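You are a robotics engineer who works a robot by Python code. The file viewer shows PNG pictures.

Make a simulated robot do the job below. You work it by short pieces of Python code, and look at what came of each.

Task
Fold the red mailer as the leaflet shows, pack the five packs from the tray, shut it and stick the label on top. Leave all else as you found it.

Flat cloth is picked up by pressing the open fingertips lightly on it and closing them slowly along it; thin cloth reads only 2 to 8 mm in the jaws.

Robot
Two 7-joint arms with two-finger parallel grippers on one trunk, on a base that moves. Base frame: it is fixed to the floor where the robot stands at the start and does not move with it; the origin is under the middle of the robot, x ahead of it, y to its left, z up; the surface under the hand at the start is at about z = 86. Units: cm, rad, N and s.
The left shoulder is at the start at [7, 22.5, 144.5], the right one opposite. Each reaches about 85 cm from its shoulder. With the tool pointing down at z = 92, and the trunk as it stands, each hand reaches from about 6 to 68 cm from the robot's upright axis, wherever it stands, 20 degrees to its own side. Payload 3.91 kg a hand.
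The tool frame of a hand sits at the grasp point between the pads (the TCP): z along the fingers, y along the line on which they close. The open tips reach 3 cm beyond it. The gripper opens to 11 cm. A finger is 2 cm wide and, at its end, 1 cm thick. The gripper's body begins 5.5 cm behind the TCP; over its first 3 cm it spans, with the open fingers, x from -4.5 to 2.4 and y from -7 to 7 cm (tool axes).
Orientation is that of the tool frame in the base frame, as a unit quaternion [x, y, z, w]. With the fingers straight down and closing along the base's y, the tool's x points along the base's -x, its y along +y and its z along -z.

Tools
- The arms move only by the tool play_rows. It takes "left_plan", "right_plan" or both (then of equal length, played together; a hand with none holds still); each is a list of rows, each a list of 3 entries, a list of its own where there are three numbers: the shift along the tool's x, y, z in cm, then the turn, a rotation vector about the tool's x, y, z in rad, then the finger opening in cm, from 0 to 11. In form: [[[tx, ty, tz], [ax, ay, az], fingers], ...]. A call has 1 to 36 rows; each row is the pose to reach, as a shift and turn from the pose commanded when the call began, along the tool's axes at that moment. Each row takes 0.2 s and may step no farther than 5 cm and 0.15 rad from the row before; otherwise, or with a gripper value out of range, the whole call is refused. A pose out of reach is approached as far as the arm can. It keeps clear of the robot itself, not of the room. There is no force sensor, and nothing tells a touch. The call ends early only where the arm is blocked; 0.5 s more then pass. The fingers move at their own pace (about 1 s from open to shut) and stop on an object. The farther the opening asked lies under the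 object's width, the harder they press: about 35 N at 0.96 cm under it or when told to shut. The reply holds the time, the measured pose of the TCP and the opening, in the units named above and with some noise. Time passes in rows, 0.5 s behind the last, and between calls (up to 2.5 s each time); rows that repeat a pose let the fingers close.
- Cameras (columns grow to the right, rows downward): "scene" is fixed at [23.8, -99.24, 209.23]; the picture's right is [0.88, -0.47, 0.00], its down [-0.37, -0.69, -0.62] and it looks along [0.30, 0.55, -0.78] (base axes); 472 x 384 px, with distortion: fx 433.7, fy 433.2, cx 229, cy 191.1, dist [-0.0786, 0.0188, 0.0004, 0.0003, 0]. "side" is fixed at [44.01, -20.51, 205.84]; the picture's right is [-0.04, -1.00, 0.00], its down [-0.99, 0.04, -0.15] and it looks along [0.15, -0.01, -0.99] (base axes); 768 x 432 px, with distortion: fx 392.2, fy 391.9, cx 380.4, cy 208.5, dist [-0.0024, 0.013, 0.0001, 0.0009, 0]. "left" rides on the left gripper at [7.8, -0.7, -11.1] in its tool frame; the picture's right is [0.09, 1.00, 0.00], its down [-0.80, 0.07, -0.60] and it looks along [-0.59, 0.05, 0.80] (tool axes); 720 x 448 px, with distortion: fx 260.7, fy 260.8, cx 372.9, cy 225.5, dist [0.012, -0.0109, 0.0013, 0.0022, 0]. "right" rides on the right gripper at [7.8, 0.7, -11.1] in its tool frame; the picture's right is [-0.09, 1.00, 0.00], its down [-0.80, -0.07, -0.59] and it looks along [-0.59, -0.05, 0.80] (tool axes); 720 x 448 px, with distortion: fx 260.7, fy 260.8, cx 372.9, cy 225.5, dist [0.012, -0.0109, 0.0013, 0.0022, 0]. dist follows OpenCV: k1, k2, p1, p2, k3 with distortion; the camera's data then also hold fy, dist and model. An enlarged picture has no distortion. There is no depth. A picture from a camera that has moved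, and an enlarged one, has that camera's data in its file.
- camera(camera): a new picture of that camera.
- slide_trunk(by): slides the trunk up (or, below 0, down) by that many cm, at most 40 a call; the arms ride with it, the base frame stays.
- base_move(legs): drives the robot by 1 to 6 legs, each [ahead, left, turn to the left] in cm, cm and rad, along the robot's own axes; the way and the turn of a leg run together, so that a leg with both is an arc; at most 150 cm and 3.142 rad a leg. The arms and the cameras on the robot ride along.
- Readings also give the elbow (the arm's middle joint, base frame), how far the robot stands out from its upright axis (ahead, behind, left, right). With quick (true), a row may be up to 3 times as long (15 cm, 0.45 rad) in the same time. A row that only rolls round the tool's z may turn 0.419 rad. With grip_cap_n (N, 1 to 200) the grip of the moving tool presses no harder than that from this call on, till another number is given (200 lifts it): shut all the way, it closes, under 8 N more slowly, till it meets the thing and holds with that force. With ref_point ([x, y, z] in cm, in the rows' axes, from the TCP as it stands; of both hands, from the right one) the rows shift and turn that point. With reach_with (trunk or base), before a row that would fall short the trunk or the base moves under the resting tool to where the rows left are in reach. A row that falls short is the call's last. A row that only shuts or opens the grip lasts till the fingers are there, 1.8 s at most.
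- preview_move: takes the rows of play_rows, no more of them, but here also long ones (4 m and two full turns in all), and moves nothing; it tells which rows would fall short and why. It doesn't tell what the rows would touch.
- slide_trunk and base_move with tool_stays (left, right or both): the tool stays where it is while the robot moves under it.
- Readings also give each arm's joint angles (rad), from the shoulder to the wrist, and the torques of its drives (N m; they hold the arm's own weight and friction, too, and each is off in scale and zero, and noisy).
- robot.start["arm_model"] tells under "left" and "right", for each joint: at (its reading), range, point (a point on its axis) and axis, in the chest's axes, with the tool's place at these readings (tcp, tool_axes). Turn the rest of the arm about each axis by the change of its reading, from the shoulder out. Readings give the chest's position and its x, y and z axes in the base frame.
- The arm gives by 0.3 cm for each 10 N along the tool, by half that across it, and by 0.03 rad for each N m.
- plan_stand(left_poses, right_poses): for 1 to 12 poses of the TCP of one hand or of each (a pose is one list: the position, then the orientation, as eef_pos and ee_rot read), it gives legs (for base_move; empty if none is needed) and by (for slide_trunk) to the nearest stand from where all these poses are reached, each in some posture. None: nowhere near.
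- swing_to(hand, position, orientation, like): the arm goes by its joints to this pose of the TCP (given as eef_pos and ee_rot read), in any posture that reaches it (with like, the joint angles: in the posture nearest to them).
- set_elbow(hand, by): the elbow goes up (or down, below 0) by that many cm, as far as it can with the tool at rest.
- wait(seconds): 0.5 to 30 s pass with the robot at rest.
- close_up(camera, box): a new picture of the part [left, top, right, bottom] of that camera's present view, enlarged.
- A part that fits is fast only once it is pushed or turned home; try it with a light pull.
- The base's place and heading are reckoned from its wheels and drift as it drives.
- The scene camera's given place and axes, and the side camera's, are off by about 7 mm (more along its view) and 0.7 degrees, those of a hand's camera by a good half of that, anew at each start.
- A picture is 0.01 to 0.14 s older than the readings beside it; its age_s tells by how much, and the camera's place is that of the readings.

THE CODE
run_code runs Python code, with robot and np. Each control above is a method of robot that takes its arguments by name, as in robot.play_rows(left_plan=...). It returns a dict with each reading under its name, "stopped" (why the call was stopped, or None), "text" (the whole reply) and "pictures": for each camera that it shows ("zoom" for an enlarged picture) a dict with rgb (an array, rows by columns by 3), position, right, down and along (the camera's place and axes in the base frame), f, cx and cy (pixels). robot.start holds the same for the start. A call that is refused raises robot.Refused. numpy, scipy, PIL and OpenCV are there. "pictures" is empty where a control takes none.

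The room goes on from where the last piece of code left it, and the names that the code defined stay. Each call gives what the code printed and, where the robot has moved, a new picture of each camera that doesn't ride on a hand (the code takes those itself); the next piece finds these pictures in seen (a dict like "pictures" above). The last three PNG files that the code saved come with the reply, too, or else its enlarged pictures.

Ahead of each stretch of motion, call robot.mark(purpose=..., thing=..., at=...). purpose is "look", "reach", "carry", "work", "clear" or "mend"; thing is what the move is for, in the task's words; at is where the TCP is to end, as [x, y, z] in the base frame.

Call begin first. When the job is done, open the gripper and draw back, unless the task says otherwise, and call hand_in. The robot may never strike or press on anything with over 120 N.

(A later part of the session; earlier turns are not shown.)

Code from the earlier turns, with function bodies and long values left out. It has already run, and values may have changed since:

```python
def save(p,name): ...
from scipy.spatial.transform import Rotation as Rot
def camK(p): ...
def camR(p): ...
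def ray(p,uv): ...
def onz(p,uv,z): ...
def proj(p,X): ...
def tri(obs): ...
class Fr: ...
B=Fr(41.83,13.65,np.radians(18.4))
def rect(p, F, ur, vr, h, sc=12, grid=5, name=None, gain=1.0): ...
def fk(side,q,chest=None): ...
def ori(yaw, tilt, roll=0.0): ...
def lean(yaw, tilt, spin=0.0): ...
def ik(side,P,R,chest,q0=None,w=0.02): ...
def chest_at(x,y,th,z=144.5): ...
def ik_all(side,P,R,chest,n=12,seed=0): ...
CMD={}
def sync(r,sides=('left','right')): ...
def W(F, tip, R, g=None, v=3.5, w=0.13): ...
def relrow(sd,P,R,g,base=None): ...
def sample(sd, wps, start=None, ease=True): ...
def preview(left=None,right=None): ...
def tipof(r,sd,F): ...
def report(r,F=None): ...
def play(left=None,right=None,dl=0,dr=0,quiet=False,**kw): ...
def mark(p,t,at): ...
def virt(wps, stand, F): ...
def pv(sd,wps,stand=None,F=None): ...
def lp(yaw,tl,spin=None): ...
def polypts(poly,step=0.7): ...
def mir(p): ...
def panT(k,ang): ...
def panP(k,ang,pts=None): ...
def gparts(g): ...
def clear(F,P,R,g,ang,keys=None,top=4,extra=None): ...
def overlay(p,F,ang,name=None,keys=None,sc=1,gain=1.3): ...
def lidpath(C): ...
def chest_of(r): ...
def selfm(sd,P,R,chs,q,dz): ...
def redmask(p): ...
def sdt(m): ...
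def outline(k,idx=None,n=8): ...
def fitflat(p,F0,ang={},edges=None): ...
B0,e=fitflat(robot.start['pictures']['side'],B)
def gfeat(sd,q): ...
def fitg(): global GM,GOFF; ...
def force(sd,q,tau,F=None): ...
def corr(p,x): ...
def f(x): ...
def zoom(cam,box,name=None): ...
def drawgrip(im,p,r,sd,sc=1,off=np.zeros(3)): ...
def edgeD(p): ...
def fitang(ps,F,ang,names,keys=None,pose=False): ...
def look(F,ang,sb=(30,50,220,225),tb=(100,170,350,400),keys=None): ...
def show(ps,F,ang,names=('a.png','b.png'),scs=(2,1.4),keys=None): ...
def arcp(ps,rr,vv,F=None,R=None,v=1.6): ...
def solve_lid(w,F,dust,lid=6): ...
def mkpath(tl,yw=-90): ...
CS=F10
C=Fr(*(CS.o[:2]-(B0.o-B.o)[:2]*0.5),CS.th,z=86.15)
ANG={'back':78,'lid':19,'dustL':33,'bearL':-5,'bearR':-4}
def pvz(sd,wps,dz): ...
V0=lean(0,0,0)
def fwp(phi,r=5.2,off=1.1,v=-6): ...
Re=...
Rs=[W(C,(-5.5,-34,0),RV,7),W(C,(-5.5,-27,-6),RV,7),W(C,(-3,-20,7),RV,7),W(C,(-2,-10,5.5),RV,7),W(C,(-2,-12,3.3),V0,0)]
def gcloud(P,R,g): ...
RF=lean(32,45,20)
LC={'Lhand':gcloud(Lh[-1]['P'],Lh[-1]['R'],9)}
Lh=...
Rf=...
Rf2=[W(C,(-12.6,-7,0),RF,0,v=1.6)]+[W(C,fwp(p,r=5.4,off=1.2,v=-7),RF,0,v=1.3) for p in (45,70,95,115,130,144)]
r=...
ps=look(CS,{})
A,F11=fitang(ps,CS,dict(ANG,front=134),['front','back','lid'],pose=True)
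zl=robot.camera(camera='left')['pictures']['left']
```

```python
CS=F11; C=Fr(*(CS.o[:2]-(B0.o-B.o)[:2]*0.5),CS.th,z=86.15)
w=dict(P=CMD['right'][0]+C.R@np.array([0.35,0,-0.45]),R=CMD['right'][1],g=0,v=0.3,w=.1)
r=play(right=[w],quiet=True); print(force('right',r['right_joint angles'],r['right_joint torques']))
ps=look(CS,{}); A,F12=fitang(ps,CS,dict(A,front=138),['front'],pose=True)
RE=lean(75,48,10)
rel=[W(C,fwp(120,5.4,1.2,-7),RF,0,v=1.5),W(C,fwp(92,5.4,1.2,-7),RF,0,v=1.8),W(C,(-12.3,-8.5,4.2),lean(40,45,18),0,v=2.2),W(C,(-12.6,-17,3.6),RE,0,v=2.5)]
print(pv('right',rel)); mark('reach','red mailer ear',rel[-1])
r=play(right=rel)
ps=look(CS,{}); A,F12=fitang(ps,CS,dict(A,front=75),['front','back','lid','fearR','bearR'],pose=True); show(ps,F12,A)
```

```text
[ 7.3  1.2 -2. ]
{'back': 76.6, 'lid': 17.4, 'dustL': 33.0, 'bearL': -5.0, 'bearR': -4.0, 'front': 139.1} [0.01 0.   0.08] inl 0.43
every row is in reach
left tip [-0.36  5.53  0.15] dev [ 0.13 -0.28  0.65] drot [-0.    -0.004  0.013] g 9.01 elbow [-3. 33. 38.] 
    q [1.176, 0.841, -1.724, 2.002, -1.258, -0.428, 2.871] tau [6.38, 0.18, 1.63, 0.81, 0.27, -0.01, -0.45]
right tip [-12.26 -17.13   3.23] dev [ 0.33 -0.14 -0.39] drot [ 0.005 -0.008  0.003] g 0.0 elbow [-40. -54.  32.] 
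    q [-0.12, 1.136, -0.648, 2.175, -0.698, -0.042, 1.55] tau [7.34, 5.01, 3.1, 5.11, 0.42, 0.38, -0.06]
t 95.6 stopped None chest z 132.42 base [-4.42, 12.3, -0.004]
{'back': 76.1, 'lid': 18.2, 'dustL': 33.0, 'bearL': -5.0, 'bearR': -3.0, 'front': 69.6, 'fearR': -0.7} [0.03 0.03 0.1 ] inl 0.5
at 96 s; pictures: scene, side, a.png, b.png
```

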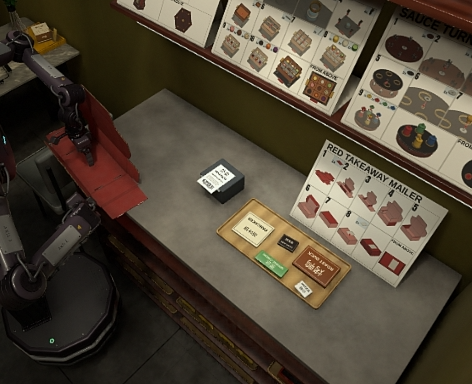

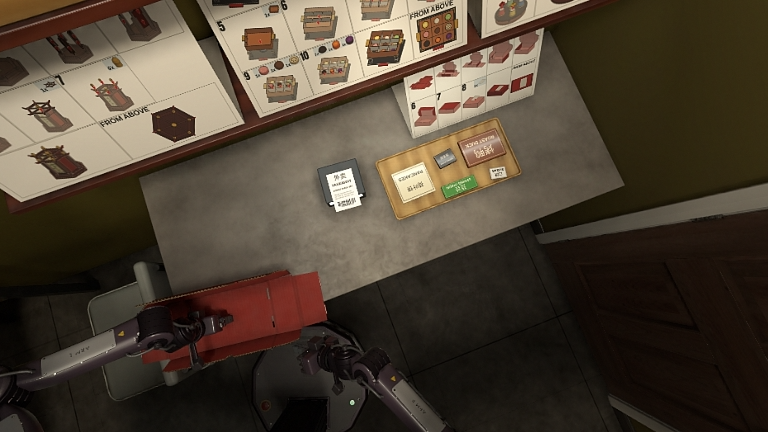

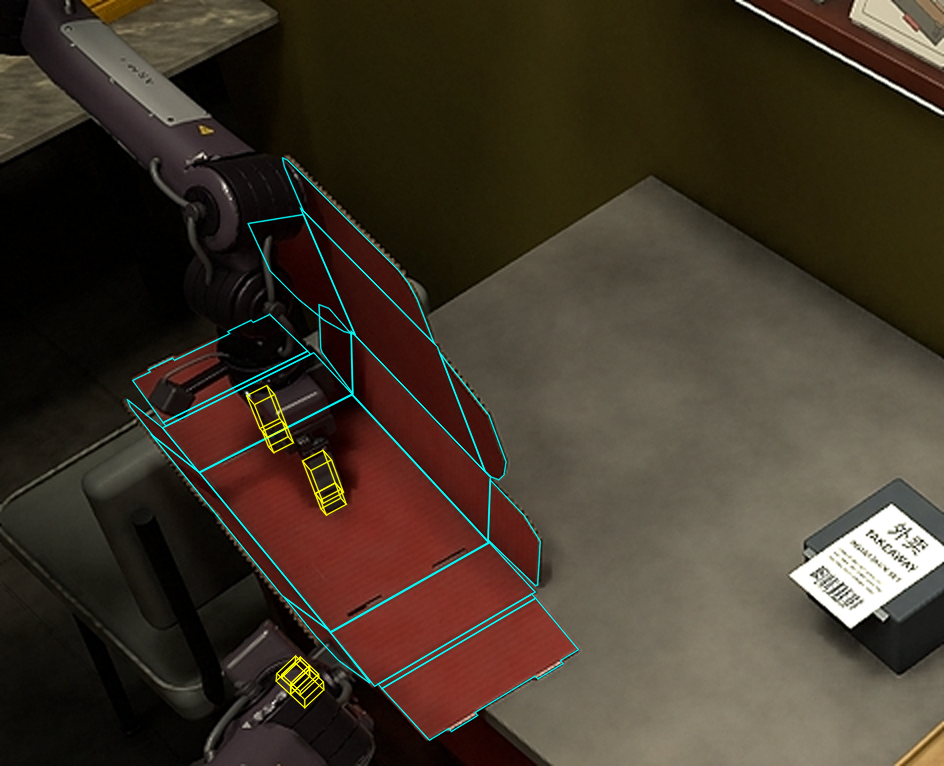

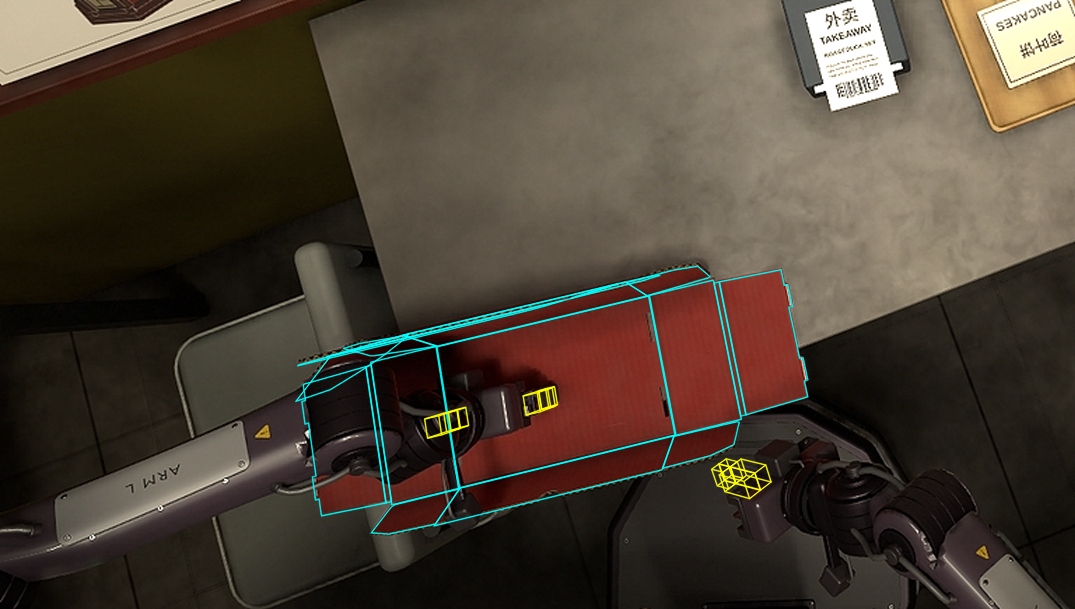

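```python
CS=F12; C=Fr(*(CS.o[:2]-(B0.o-B.o)[:2]*0.5),CS.th,z=86.15); ANG=dict(A); ANG['fearR']=0
def touch(F,k,ang,loc,R,g=0,side=0,v=1.5,extra=0.0):
    # put the fingertip (side: 0 both closed, +1/-1 that finger) on the outer face of panel k at flat-blank point loc
    Rk,tk=panT(k,ang); X=Rk@np.array([loc[0],loc[1],0.1])+tk; n=-Rk[:,2]
    off=R@np.array([0,side*(g/2+0.4),0])
    for d in np.arange(5,-1,-0.05):
        w=W(F,X+n*d-off,R,g,v=v)
        if clear(F,w['P'],w['R'],g,ang,keys=[k],top=1)[0][0]<=0.05: break
    return W(F,X+n*(d-extra)-off,R,g,v=v)
def tl(w,F=None): return (F or C).l(w['P']+3*w['R'][:,2]).round(1)
def earpath(F,s,which,RE,ANG,betas=(0,25,50,75,100,120,138)):
    sg=1 if s=='L' else -1; k=('fear' if which=='front' else 'bear')+s; out=[]
    for b in betas:
        ang=dict(ANG); ang[k]=b; ang[which]=ANG[which]+(min(88-ANG[which],12) if b<90 else 9)*np.cos(np.radians(b))*min(1,b/20)
        w=touch(F,k,ang,((-1 if which=='front' else 1)*10.9,sg*17.0),RE); out.append(w)
        print(k,b,tl(w,F),[c for c in clear(F,w['P'],w['R'],0,ang,top=60) if not(c[1]==k and c[2][:3] in('tip','fin'))][:3])
    return out
ef=earpath(C,'R','front',RE,ANG); eb=earpath(C,'R','back',lean(85,52,10),dict(ANG,fearR=68))
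LC={'Lhand':gcloud(CMD['left'][0],CMD['left'][1],9)}
print([clear(C,w['P'],w['R'],0,ANG,keys=['tuck'],extra=LC,top=1) for w in (ef[-1],eb[-1])])
```

```text
fearR 0 [-10.  -17.    2.5] [(2.3, 'outR', 'tip-'), (2.8, 'fearR', 'car+'), (2.8, 'fearR', 'car-')]
fearR 25 [ -7.2 -17.    3.3] [(2.2, 'outR', 'tip-'), (2.9, 'brR', 'tip-'), (2.9, 'outR', 'tip+')]
fearR 50 [ -5.3 -15.8   3.8] [(2.7, 'outR', 'tip-'), (3.4, 'outR', 'tip+'), (3.7, 'outR', 'fin-')]
fearR 75 [ -4.4 -14.2   4.4] [(3.3, 'outR', 'tip-'), (3.9, 'front', 'tip+'), (4.0, 'outR', 'tip+')]
fearR 100 [ -4.3 -11.9   4.8] [(3.8, 'base', 'tip-'), (3.8, 'outR', 'tip-'), (4.1, 'front', 'tip+')]
fearR 120 [ -4.9 -10.1   4.8] [(3.7, 'front', 'tip+'), (3.7, 'front', 'tip-'), (3.8, 'base', 'tip-')]
fearR 138 [-5.7 -8.9  4.6] [(2.9, 'front', 'tip-'), (3.0, 'front', 'tip+'), (3.2, 'front', 'fin-')]
bearR 0 [ 10.8 -17.    2.5] [(2.1, 'dustR', 'body'), (2.4, 'bearR', 'car+'), (2.6, 'bearR', 'car-')]
bearR 25 [  6.9 -17.    3.2] [(1.9, 'dustR', 'body'), (2.2, 'outR', 'tip-'), (2.7, 'inR', 'body')]
bearR 50 [  5.1 -16.1   3.5] [(1.9, 'dustR', 'body'), (2.4, 'outR', 'tip-'), (3.0, 'inR', 'body')]
bearR 75 [  3.9 -14.    4. ] [(2.8, 'dustR', 'box'), (2.9, 'outR', 'tip-'), (3.5, 'inR', 'body')]
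bearR 100 [  3.8 -11.8   4.4] [(2.5, 'dustR', 'box'), (3.3, 'base', 'tip-'), (3.3, 'outR', 'tip-')]
bearR 120 [  4.3 -10.2   4.5] [(2.3, 'dustR', 'box'), (3.4, 'back', 'tip-'), (3.4, 'base', 'tip-')]
bearR 138 [ 5.3 -8.8  4.3] [(1.5, 'dustR', 'box'), (2.6, 'back', 'tip-'), (2.8, 'dustR', 'drum')]
[[(7.8, 'Lhand', 'tip+')], [(6.7, 'tuck', 'body')]]
at 96 s; pictures: none, as the robot has not moved
```

```python
import io,contextlib
with contextlib.redirect_stdout(io.StringIO()):
    ef=earpath(C,'R','front',RE,ANG,betas=(0,25,50,75,100,120,138,152)); RE2=lean(82,52,10); eb=earpath(C,'R','back',RE2,dict(ANG,fearR=72),betas=(0,25,50,75,100,120,138,150))
ret=[dict(ef[5],v=2),dict(ef[4],v=2),W(C,(-3.2,-15.2,4.3),RE,0,v=2.2),W(C,(0,-19.5,4),RE2,0,v=3.2),W(C,(8,-22.3,3.3),RE2,0,v=3.5),W(C,(11.6,-20.5,2.8),RE2,0,v=3),W(C,(11.6,-17.5,2.6),RE2,0,v=2)]
print(pv('right',ef+ret+eb)); print([tl(w) for w in (ef[-1],eb[-1])])
mark('work','red mailer front ear',ef[-1]); r=play(right=ef,quiet=True); print(force('right',r['right_joint angles'],r['right_joint torques']))
ps=look(CS,{}); A1,_=fitang(ps,CS,dict(ANG,fearR=148,front=62),['front','fearR']); show(ps[1:],CS,A1,names=('c.png',),scs=(1.4,))
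mark('reach','red mailer back ear',ret[-1]); r=play(right=ret)
ps=look(CS,{}); A,F13=fitang(ps,CS,dict(ANG,fearR=72),['front','back','lid','fearR','bearR'],pose=True); show(ps,F13,A)
```

```text
every row is in reach
[array([-6.4, -8.1,  4.3]), array([ 6. , -8. ,  4.1])]
[-0.2  1.  -0.8]
{'back': 76.1, 'lid': 18.2, 'dustL': 33.0, 'bearL': -5.0, 'bearR': -3.0, 'front': 67.1, 'fearR': 156.3}  inl 0.44
left tip [-0.38  5.5   0.15] dev [ 0.13 -0.29  0.65] drot [-0.    -0.004  0.011] g 9.01 elbow [-3. 33. 38.] 
    q [1.176, 0.841, -1.726, 2.007, -1.258, -0.431, 2.873] tau [6.56, 1.23, 1.5, 0.97, 0.2, -0.03, -0.48]
right tip [ 11.74 -17.43   2.46] dev [ 0.16  0.06 -0.15] drot [ 0.003 -0.002  0.007] g 0.0 elbow [-20. -45.  27.] 
    q [0.705, 0.511, -0.85, 1.162, -1.199, 0.159, 1.44] tau [21.16, 1.64, 4.79, 4.61, 0.24, 0.45, -0.05]
t 101.3 stopped None chest z 132.49 base [-4.42, 12.3, -0.004]
{'back': 76.5, 'lid': 17.5, 'dustL': 33.0, 'bearL': -5.0, 'bearR': -4.4, 'front': 65.6, 'fearR': 74.0} [-0.07  0.06  0.07] inl 0.48
at 101 s; pictures: scene, side, c.png, a.png, b.png
```

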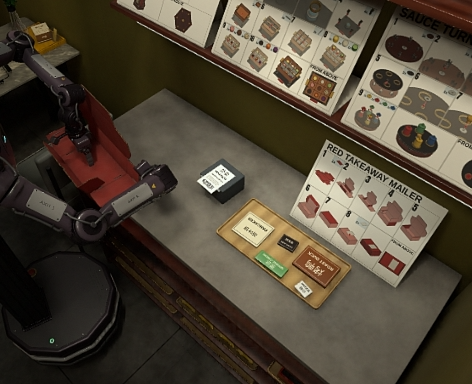

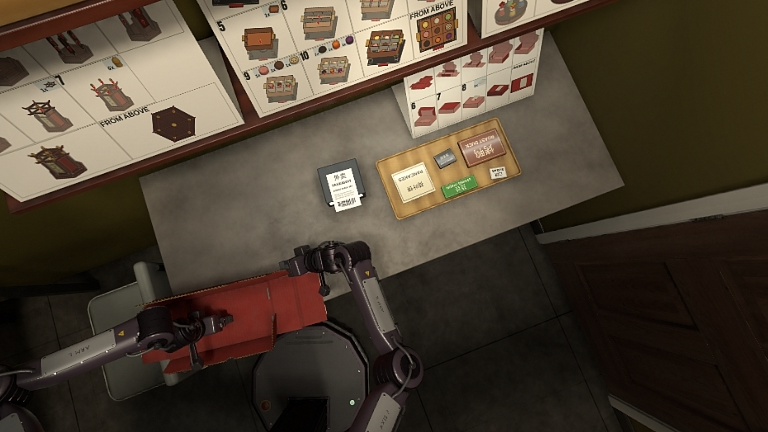

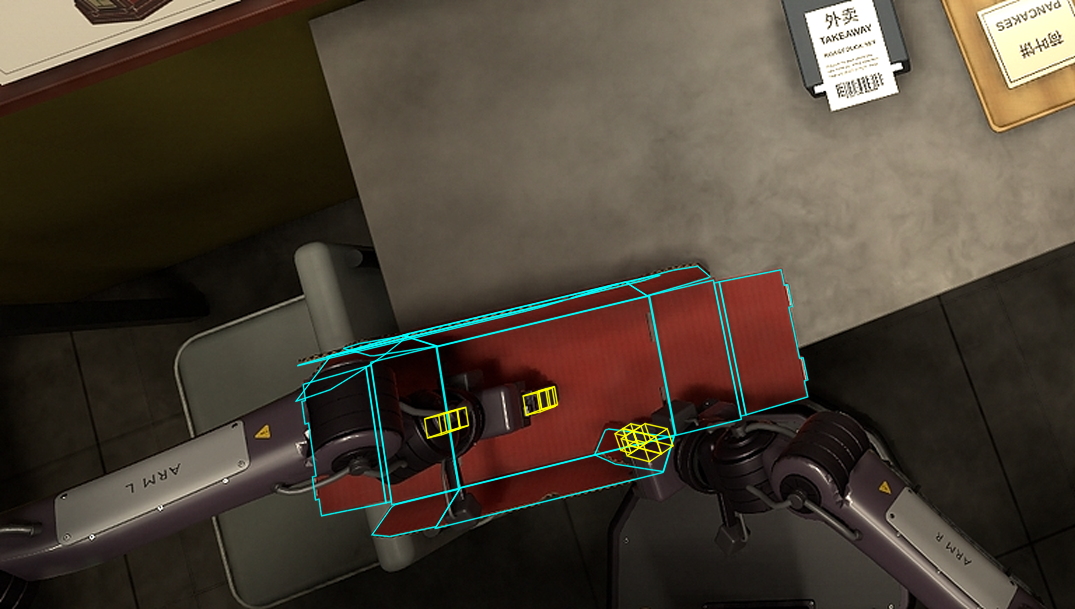

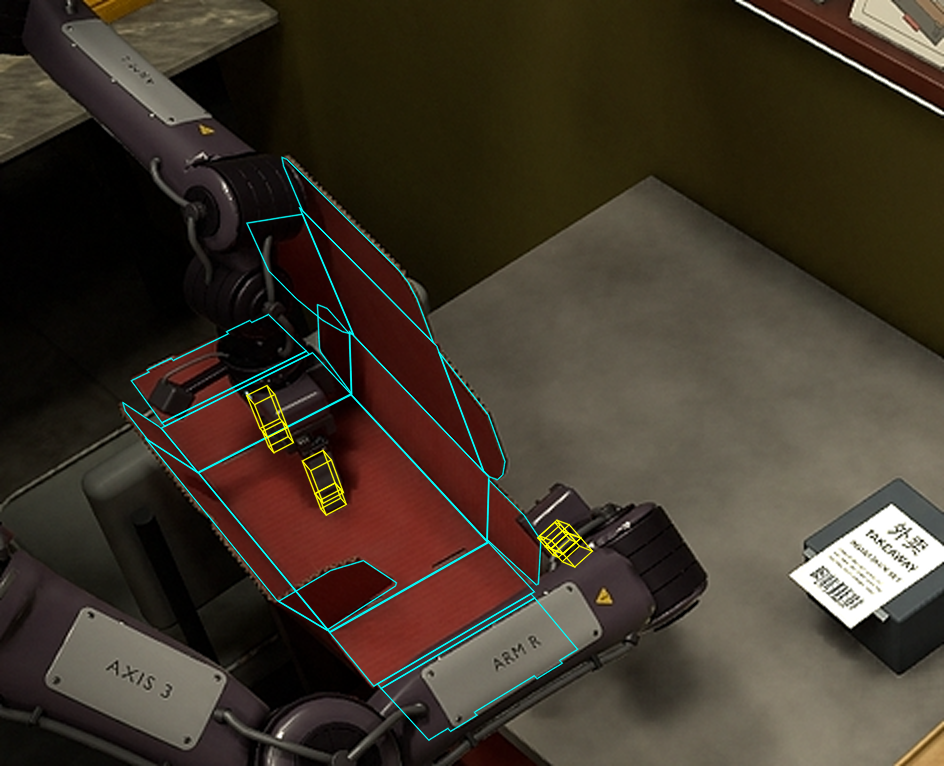

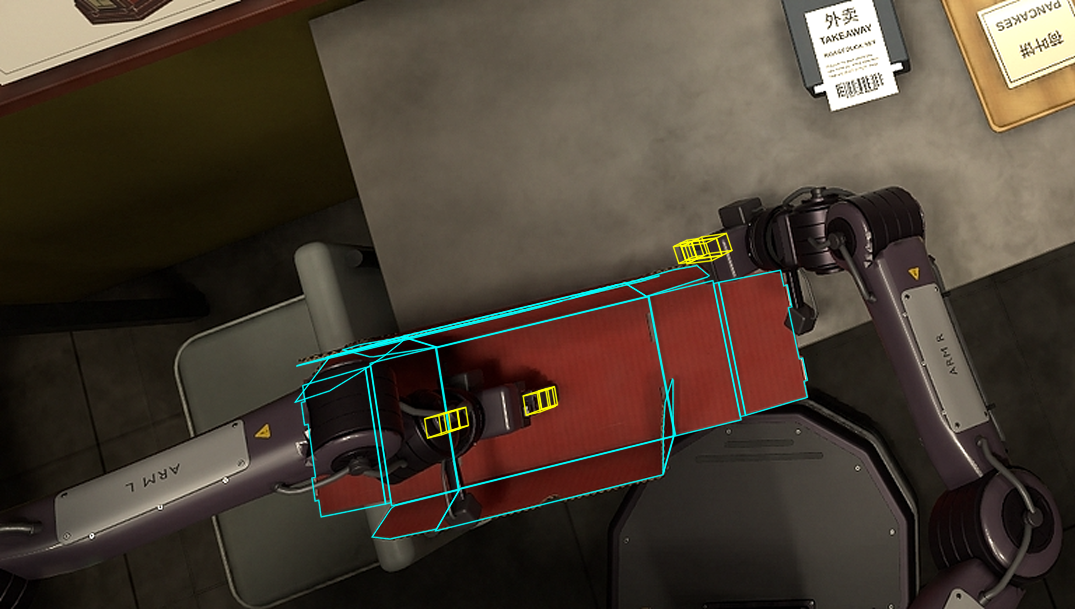

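```python
ret2=[dict(eb[5],v=2),dict(eb[4],v=2),W(C,(2.6,-15.4,4.2),RE2,0,v=2.2),W(C,(0.5,-21,5),lean(86,49,5),0,v=3.2)]
mark('work','red mailer back ear',eb[-1]); r=play(right=eb+ret2)
ps=look(CS,{}); A,F13=fitang(ps,CS,dict(A,bearR=73),['front','back','lid','fearR','bearR'],pose=True); show(ps,F13,A)
zl=robot.camera(camera='left')['pictures']['left']; overlay(zl,C,A,'c.png',keys=['front','fearR','bearR','base'],gain=1)
```

```text
left tip [-0.37  5.5   0.15] dev [ 0.14 -0.29  0.65] drot [-0.    -0.004  0.011] g 9.02 elbow [-3. 33. 38.] 
    q [1.176, 0.841, -1.726, 2.004, -1.257, -0.429, 2.869] tau [6.48, 0.72, 1.49, 0.97, 0.2, -0.03, -0.37]
right tip [  0.63 -21.12   5.05] dev [ 0.13 -0.13  0.04] drot [ 0.002 -0.007  0.005] g 0.0 elbow [-29. -50.  28.] 
    q [0.445, 0.819, -0.709, 1.663, -1.227, 0.14, 1.7] tau [16.65, 3.88, 4.86, 3.72, 0.43, 0.39, -0.09]
t 105.9 stopped None chest z 132.42 base [-4.42, 12.3, -0.004]
{'back': 68.3, 'lid': 17.1, 'dustL': 33.0, 'bearL': -5.0, 'bearR': 66.3, 'front': 62.6, 'fearR': 74.6} [ 0.07 -0.04 -0.44] inl 0.59
at 106 s; pictures: scene, side, a.png, b.png, c.png
```

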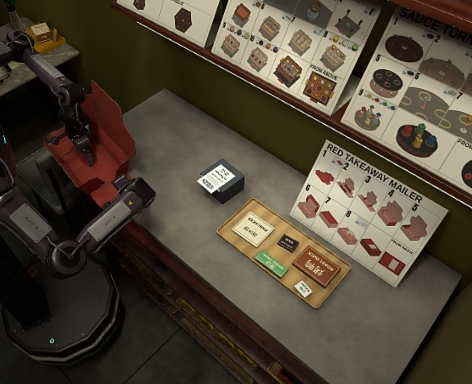

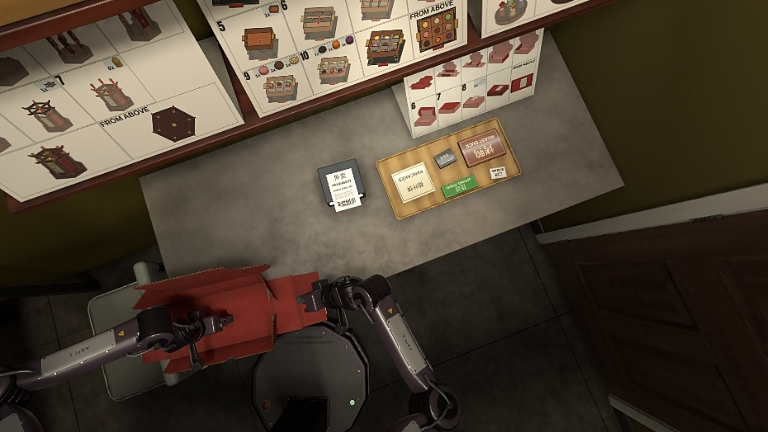

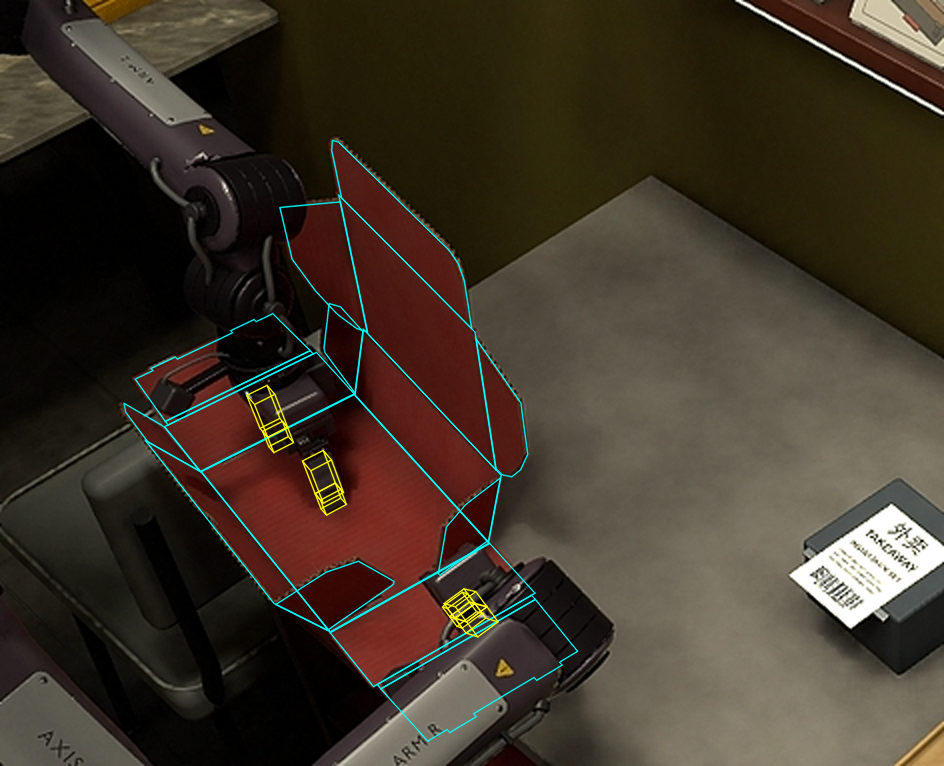

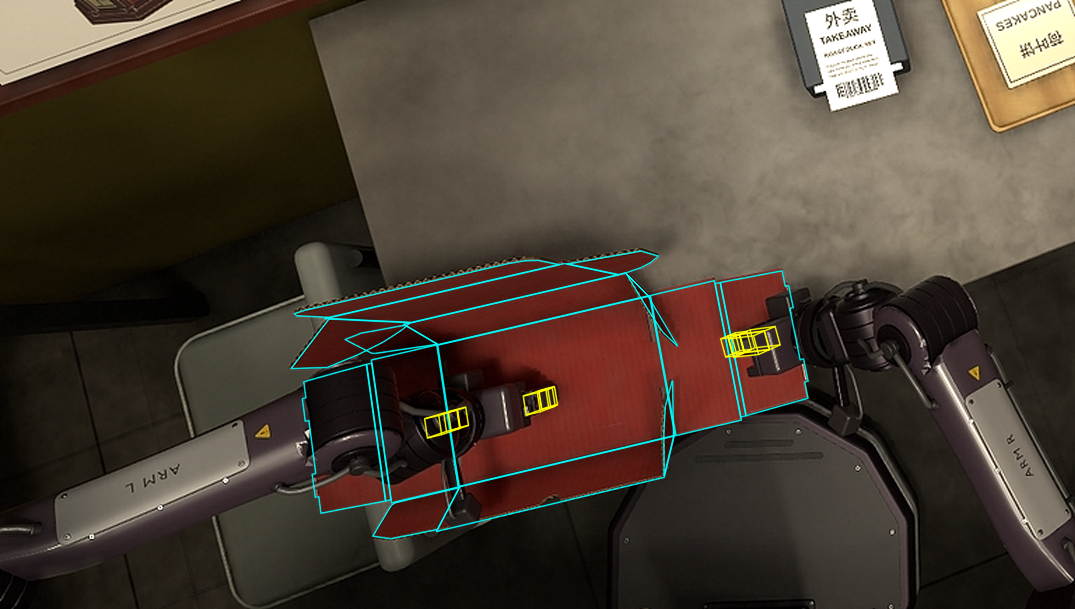

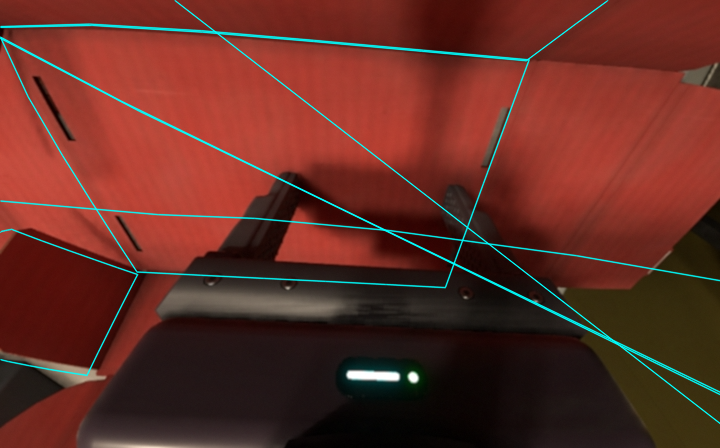

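```python
CS=F13; C=Fr(*(CS.o[:2]-(B0.o-B.o)[:2]*0.5),CS.th,z=86.15); ANG=dict(A)
def edge_u(F,v):
    us=np.linspace(-20,10,301); d=B.l(F.w(np.c_[us,np.full(301,v),np.zeros(301)]))[:,0]+11.75; return us[np.argmin(np.abs(d))].round(1)
print([edge_u(C,v) for v in (-20,-27,-38)])
def vpinch(F,s,gam,u=-1.5,r=4.2,dn=0.0,dh=0.0,back=0.,v=0.8):
    sg=1 if s=='L' else -1; a=np.radians(gam/2); g=np.radians(gam)
    h3=np.array([0.6*np.sin(a),7.5+0.6*np.cos(a)]); Pi=h3+r*np.array([np.sin(g),np.cos(g)])+0.1*np.array([-np.cos(g),np.sin(g)]); Po=np.array([-0.1,7.5-r])
    d=Pi-Po; op=np.linalg.norm(d); ln=np.degrees(np.arctan2(d[1],d[0])) if gam<179 else 0.; m=(Pi+Po)/2
    R=Rot.from_euler('y',-back,degrees=True).as_matrix()@lean(-90*sg,ln,0)
    return W(F,(u,sg*(12.2-m[0]-dn),m[1]+dh),R,op,v=v,w=0.09)
def sidepath(F,s,ANG,g=6.65,u0=-5.8,u1=-1.5):
    sg=1 if s=='L' else -1; RV=lean(-90*sg,45,0); out=[]; st=[]
    for h1,h2,u in [(8,1.5,u0),(22,4,u0),(38,5,u0),(55,5,u0+1),(72,5.5,(u0+u1)/2),(87,7,u1),(90,17,u1),(90,27,u1),(90,36,u1)]:
        ang=dict(ANG); ang.update({'out'+s:h1,'br'+s:h2,'in'+s:h2}); e=np.interp(h1,[40,90],[0,1])
        for k in ('fear'+s,'bear'+s): ang[k]=ANG[k]+(90-ANG[k])*e
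        w=touch(F,'in'+s,ang,(u,sg*24.6),RV,g,side=-sg,v=1.4); out.append(w); st.append(ang)
    return out,st
RV=lean(90,45,0); g=6.65
def up_f(F,p,R,g,side,v=2.5): return W(F,np.array(p)-R@np.array([0,side*(g/2+0.4),0]),R,g,v=v)
pre=[up_f(C,(-4,-27,8),RV,5,1,v=3.2),up_f(C,(-5.8,-31.5,2.2),RV,g,1,v=3),up_f(C,(-5.8,-29.6,-0.6),RV,g,1,v=2),up_f(C,(-5.8,-25.2,-4.2),RV,g,1,v=1.8)]
sp,st=sidepath(C,'R',ANG)
vp=[vpinch(C,'R',x) for x in (90,105,120,135,150,165,180)]
TB=np.array([[u,v,h] for u in (-11.75,-11,-10,-8,-6,-4) for v in np.arange(-40,28,0.7) for h in (0.1,)]+[[-11.75,v,h] for v in np.arange(-40,28,0.7) for h in np.arange(-12,0,0.7)]); EX={'table':B.w(TB),'Lhand':gcloud(CMD['left'][0],CMD['left'][1],9)}
for w in pre: print(tl(w),clear(C,w['P'],w['R'],w['g'],ANG,top=3,extra=EX))
for w,ang in zip(sp,st): print(tl(w),ang['outR'],ang['brR'],[c for c in clear(C,w['P'],w['R'],w['g'],ang,top=50,extra=EX) if not(c[1]=='inR' and c[2] in('tip+','fin+'))][:3])
for w,x in zip(vp,(90,105,120,135,150,165,180)):
    ang=dict(ANG,outR=90,brR=x/2,inR=x/2,fearR=90,bearR=90,front=82,back=84); print(tl(w),round(w['g'],2),clear(C,w['P'],w['R'],w['g'],ang,top=2),[c for c in clear(C,w['P'],w['R'],w['g'],ang,top=80,extra=EX) if c[2][:3] not in('tip','fin')][:3])
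print(pv('right',pre+sp+vp))
```

```text
[np.float64(-2.7), np.float64(-1.8), np.float64(-0.3)]
[ -4.  -29.1   5.9] [(4.0, 'table', 'tip-'), (5.0, 'table', 'fin-'), (5.1, 'inR', 'tip-')]
[ -5.8 -34.1  -0.4] [(4.1, 'table', 'body'), (4.1, 'table', 'tip+'), (4.2, 'inR', 'tip+')]
[ -5.8 -32.2  -3.2] [(1.5, 'inR', 'tip+'), (2.4, 'table', 'box'), (2.9, 'inR', 'fin+')]
[ -5.8 -27.8  -6.8] [(0.2, 'inR', 'fin+'), (0.6, 'table', 'box'), (1.4, 'inR', 'car+')]
[ -5.8 -27.7  -4. ] 8 1.5 [(1.5, 'table', 'box'), (1.7, 'inR', 'car+'), (2.7, 'table', 'tip+')]
[ -5.8 -27.    1. ] 22 4 [(2.7, 'inR', 'car+'), (3.3, 'table', 'tip-'), (3.5, 'table', 'fin-')]
[ -5.8 -24.8   5. ] 38 5 [(3.2, 'inR', 'car+'), (3.7, 'table', 'tip-'), (4.4, 'brR', 'tip+')]
[ -4.8 -21.6   7.8] 55 5 [(3.5, 'inR', 'car+'), (4.3, 'brR', 'tip+'), (4.9, 'outR', 'tip+')]
[ -3.7 -18.1   9.4] 72 5.5 [(4.1, 'inR', 'car+'), (4.2, 'brR', 'tip+'), (4.6, 'fearR', 'tip+')]
[ -1.5 -14.5   9.8] 87 7 [(4.1, 'brR', 'tip+'), (4.1, 'fearR', 'tip+'), (4.3, 'brR', 'tip-')]
[ -1.5 -12.2   9.1] 90 17 [(2.4, 'outR', 'tip-'), (2.5, 'brR', 'tip-'), (2.6, 'fearR', 'tip-')]
[ -1.5 -11.    8. ] 90 27 [(1.2, 'outR', 'tip-'), (1.4, 'fearR', 'tip-'), (2.1, 'brR', 'tip-')]
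[ -1.5 -10.3   6.8] 90 36 [(0.5, 'outR', 'tip-'), (0.7, 'fearR', 'tip-'), (1.9, 'outR', 'fin-')]
[-1.5 -9.9  5.7] 6.68 [(0.2, 'inR', 'tip+'), (0.3, 'fearR', 'tip-')] [(3.1, 'dustR', 'drum'), (3.2, 'dustR', 'wrist'), (3.4, 'dustR', 'box')]
[ -1.5 -10.    5.1] 5.87 [(0.2, 'inR', 'tip+'), (0.3, 'fearR', 'tip-')] [(2.5, 'dustR', 'drum'), (3.1, 'dustR', 'box'), (3.1, 'dustR', 'wrist')]
[ -1.5 -10.1   4.5] 4.97 [(0.2, 'inR', 'tip+'), (0.3, 'fearR', 'tip-')] [(2.1, 'dustR', 'drum'), (3.0, 'dustR', 'wrist'), (3.0, 'lid', 'drum')]
[ -1.5 -10.5   4.1] 4.0 [(0.2, 'inR', 'tip+'), (0.2, 'outR', 'tip-')] [(1.5, 'lid', 'drum'), (1.7, 'tuck', 'drum'), (1.8, 'dustR', 'drum')]
[ -1.5 -10.9   3.7] 2.97 [(0.2, 'inR', 'tip+'), (0.2, 'outR', 'tip-')] [(0.6, 'tuck', 'drum'), (1.4, 'lid', 'drum'), (1.5, 'dustR', 'drum')]
[ -1.5 -11.4   3.4] 1.89 [(0.1, 'outR', 'tip-'), (0.1, 'tuck', 'drum')] [(0.1, 'tuck', 'drum'), (1.4, 'lid', 'drum'), (1.5, 'dustR', 'drum')]
[ -1.5 -11.9   3.3] 0.8 [(0.1, 'brR', 'fin+'), (0.1, 'brR', 'fin-')] [(0.1, 'tuck', 'drum'), (1.4, 'lid', 'drum'), (1.5, 'dustR', 'drum')]
every row is in reach
at 106 s; pictures: scene, side
```

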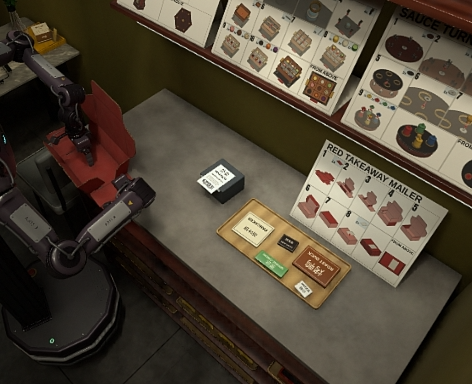

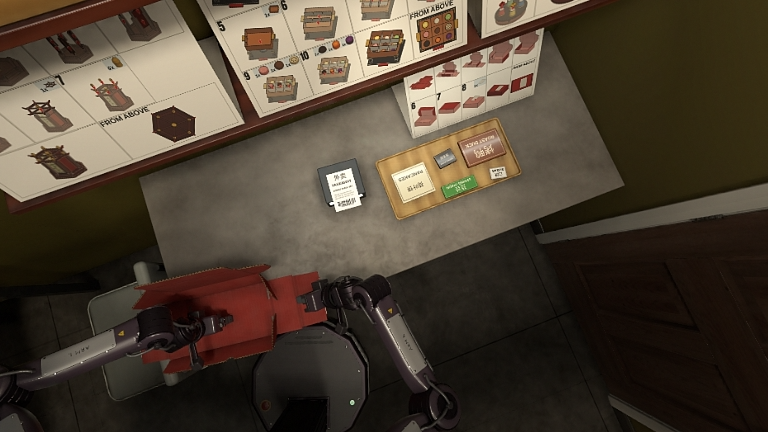

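```python
mark('reach','red mailer side wall',pre[-1]); r=play(right=pre,quiet=True)
if not r['stopped']:
    mark('work','red mailer side wall',sp[5]); r=play(right=sp[:6]); print(force('right',r['right_joint angles'],r['right_joint torques']))
ps=look(CS,{}); A,F14=fitang(ps,CS,dict(ANG,outR=87,brR=7,inR=7,fearR=90,bearR=90),['front','back','lid','outR','inR'],pose=True); show(ps,F14,A)
zl=robot.camera(camera='right')['pictures']['right']; save(zl,'c.png')
```

```text
left tip [-0.48  5.53  0.15] dev [ 0.14 -0.3   0.65] drot [-0.    -0.004  0.009] g 9.02 elbow [-3. 33. 38.] 
    q [1.176, 0.841, -1.726, 2.004, -1.257, -0.429, 2.868] tau [6.66, 0.89, 1.44, 0.87, 0.18, -0.06, -0.35]
right tip [ -1.51 -14.52   9.54] dev [-0.02 -0.04 -0.27] drot [ 0.003 -0.009  0.007] g 6.62 elbow [-26. -51.  29.] 
    q [0.576, 0.796, -0.836, 1.899, -1.229, 0.026, 2.119] tau [16.46, 2.21, 5.32, 4.43, 0.98, 0.5, -0.05]
t 112.7 stopped None chest z 132.42 base [-4.42, 12.3, -0.004]
[ 0.  -0.1  1.9]
{'back': 67.4, 'lid': 15.6, 'dustL': 33.0, 'bearL': -5.0, 'bearR': 90.0, 'front': 60.4, 'fearR': 90.0, 'outR': 79.4, 'brR': 7.0, 'inR': 22.8} [ 0.13  0.01 -0.02] inl 0.55
at 113 s; pictures: scene, side, a.png, b.png, c.png
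```

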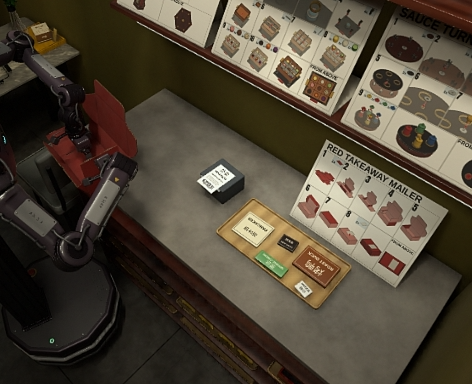

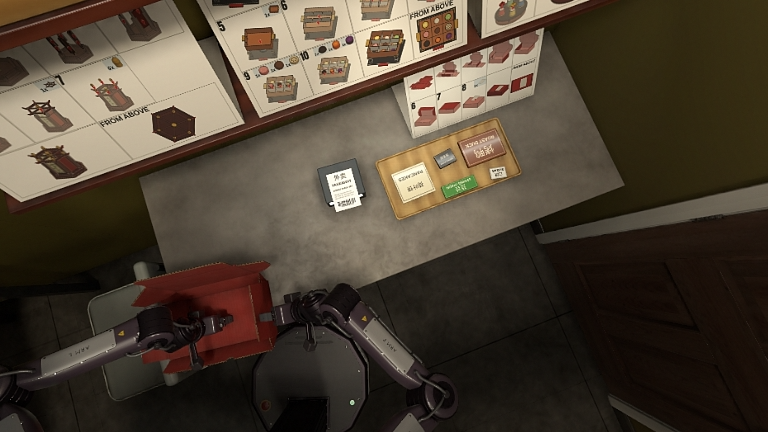

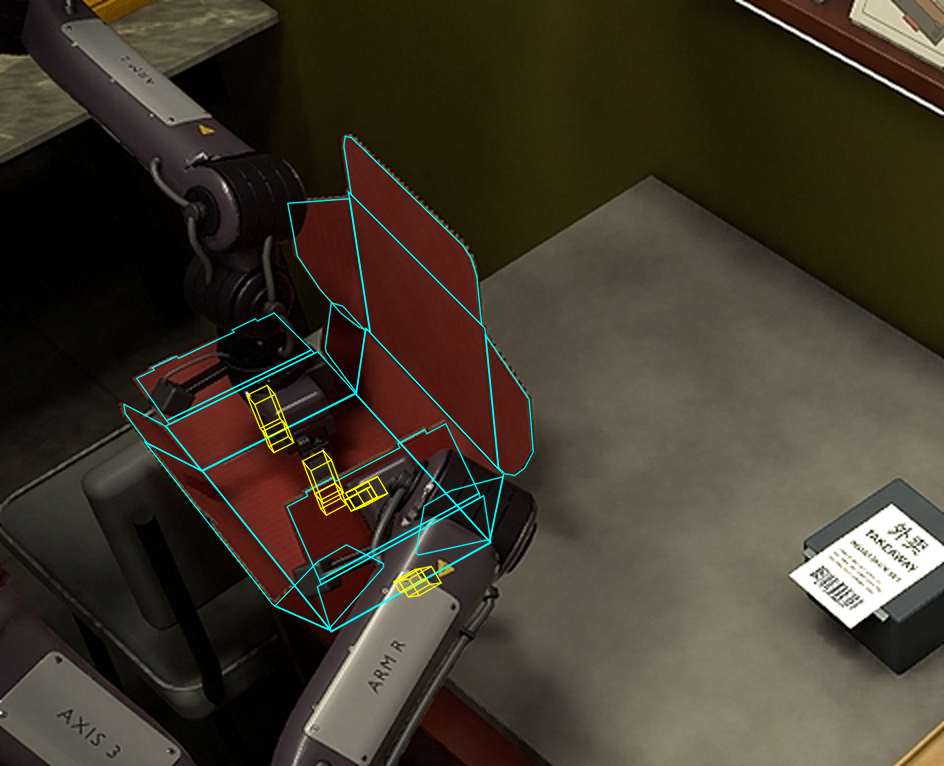

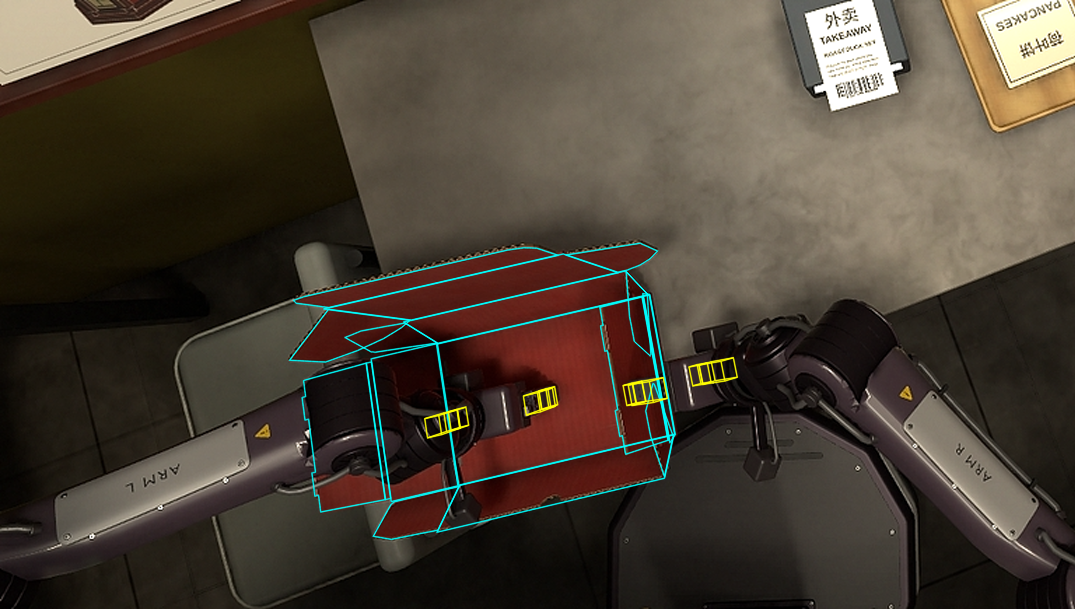

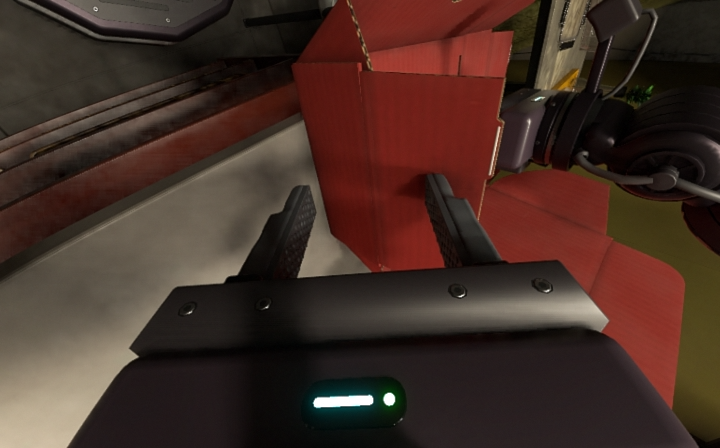

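```python
z=zoom('right',[270,0,510,150],'a.png'); z=zoom('left',[0,0,260,330],'b.png'); z=zoom('side',[235,280,300,355],'c.png')
```

```text
at 113 s; pictures: a.png, b.png, c.png
```

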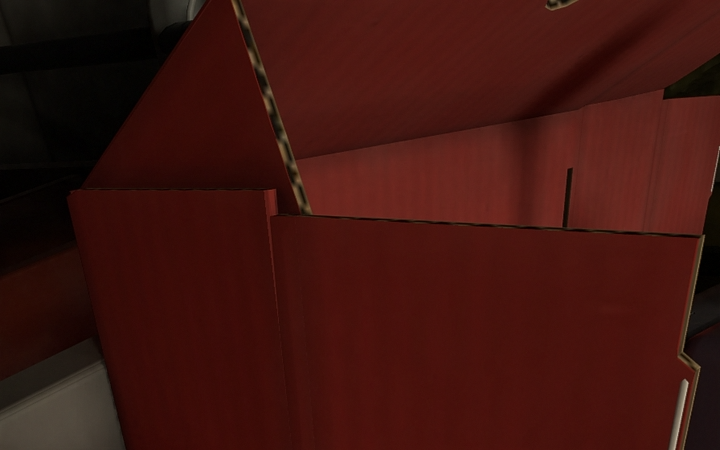

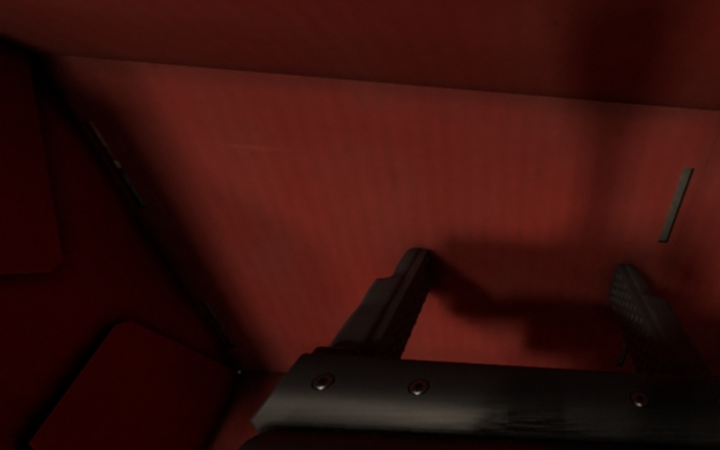

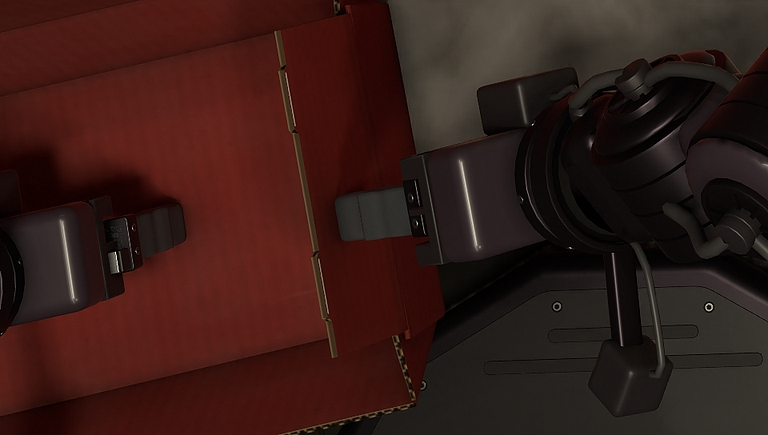

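```python
path=sp[6:]+vp[:2]
for w in path: w['v']=0.9
mark('work','red mailer side wall',vp[-1]); r=play(right=path); print(force('right',r['right_joint angles'],r['right_joint torques']))
A2=dict(A,outR=90,brR=52,inR=52)
ps=look(CS,{}); A2,F14=fitang(ps,CS,A2,['front','back','lid'],pose=True,keys=['tuck','dustR','dustL','front','fearL','inL']); show(ps[1:],F14,A2,names=('a.png',),scs=(1.4,))
z=zoom('right',[200,0,560,280],'b.png'); z=zoom('left',[0,0,260,330],'c.png')
```

```text
left tip [-0.48  5.54  0.15] dev [ 0.13 -0.29  0.65] drot [ 0.001 -0.006  0.007] g 9.02 elbow [-3. 33. 38.] 
    q [1.176, 0.836, -1.726, 1.997, -1.255, -0.429, 2.864] tau [6.41, 1.39, 1.07, 1.32, -0.15, 0.41, -0.29]
right tip [-1.4  -9.55  6.32] dev [0.09 0.3  1.13] drot [ 0.05  -0.008  0.005] g 6.1 elbow [-23. -47.  27.] 
    q [0.6, 0.635, -0.948, 1.833, -1.21, -0.171, 2.15] tau [8.65, 5.96, 0.47, -2.69, -1.64, -2.95, -0.16]
t 115.2 stopped None chest z 132.55 base [-4.42, 12.31, -0.004]
[  1.7  -3.8 -21.4]
{'back': 67.3, 'lid': 17.9, 'dustL': 33.0, 'bearL': -5.0, 'bearR': 90.0, 'front': 68.8, 'fearR': 90.0, 'outR': 90.0, 'brR': 52.0, 'inR': 52.0} [-0.1   0.02 -0.1 ] inl 0.63
at 115 s; pictures: scene, side, a.png, b.png, c.png
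```

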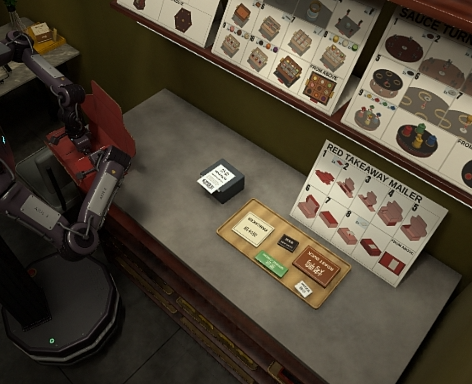

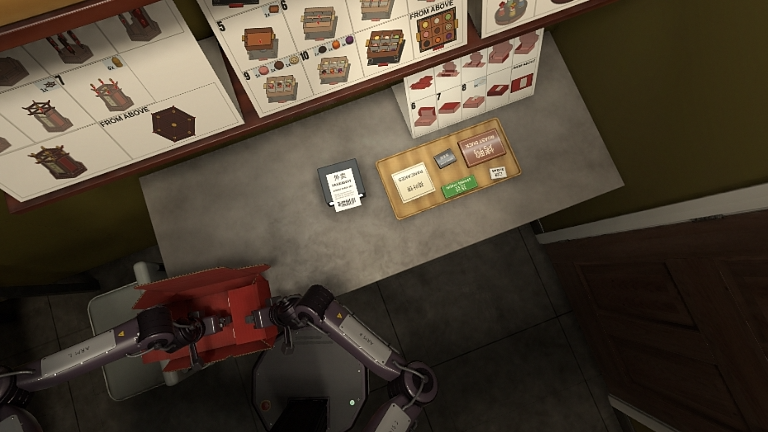

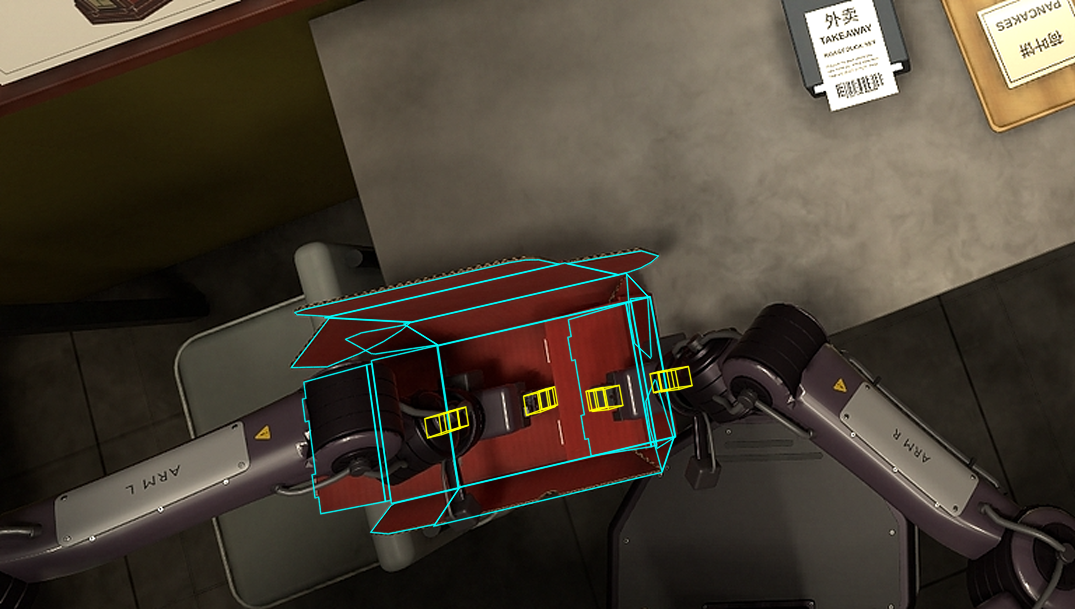

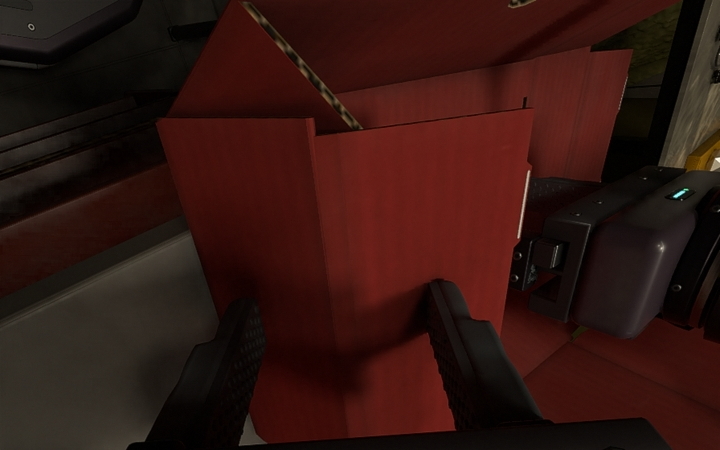

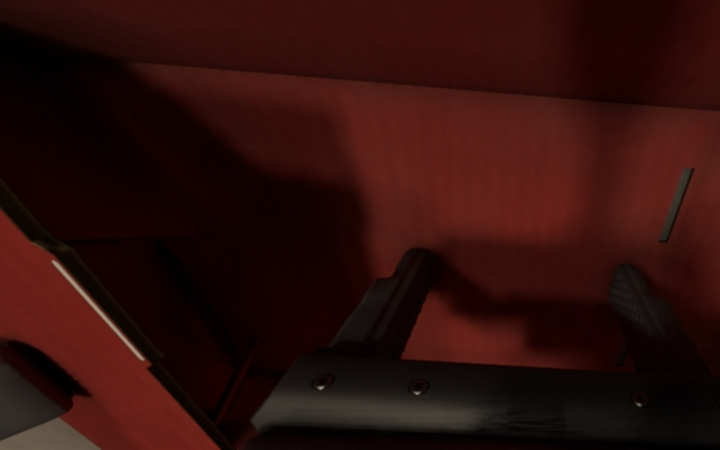

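```python
bk=[dict(w,v=1.5) for w in [vp[0]]+sp[:3:-1]]+[up_f(C,(-2.5,-19.5,10.5),RV,g,1,v=2)]
print([tl(w) for w in bk]); mark('mend','red mailer side wall',bk[-1]); r=play(right=bk)
ps=look(CS,{}); A,F14=fitang(ps,CS,dict(A,outR=52,brR=18,inR=18,fearR=75,bearR=68,front=63),['front','back','lid','outR','inR'],pose=True); show(ps,F14,A)
zl=robot.camera(camera='right')['pictures']['right']; save(zl,'c.png')
```

```text
[array([-1.5, -9.9,  5.7]), array([ -1.5, -10.3,   6.8]), array([ -1.5, -11. ,   8. ]), array([ -1.5, -12.2,   9.1]), array([ -1.5, -14.5,   9.8]), array([ -3.7, -18.1,   9.4]), array([ -2.5, -22.1,   7.9])]
left tip [-0.48  5.52  0.15] dev [ 0.14 -0.3   0.65] drot [-0.003 -0.006  0.007] g 9.02 elbow [-3. 33. 38.] 
    q [1.176, 0.841, -1.726, 2.004, -1.257, -0.431, 2.866] tau [6.48, 0.59, 1.55, 0.82, 0.15, 0.02, -0.27]
right tip [ -2.33 -22.22   7.61] dev [ 0.17 -0.09 -0.26] drot [ 0.002 -0.004  0.005] g 6.69 elbow [-29. -53.  30.] 
    q [0.506, 0.953, -0.777, 1.831, -1.232, 0.169, 1.944] tau [14.75, 4.77, 5.05, 3.56, 0.45, 0.37, -0.1]
t 118.1 stopped None chest z 132.46 base [-4.42, 12.3, -0.004]
{'back': 69.3, 'lid': 14.5, 'dustL': 33.0, 'bearL': -5.0, 'bearR': 68.0, 'front': 65.1, 'fearR': 75.0, 'outR': 52.1, 'brR': 18.0, 'inR': 5.7} [0.17 0.08 0.15] inl 0.61
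at 118 s; pictures: scene, side, a.png, b.png, c.png
```

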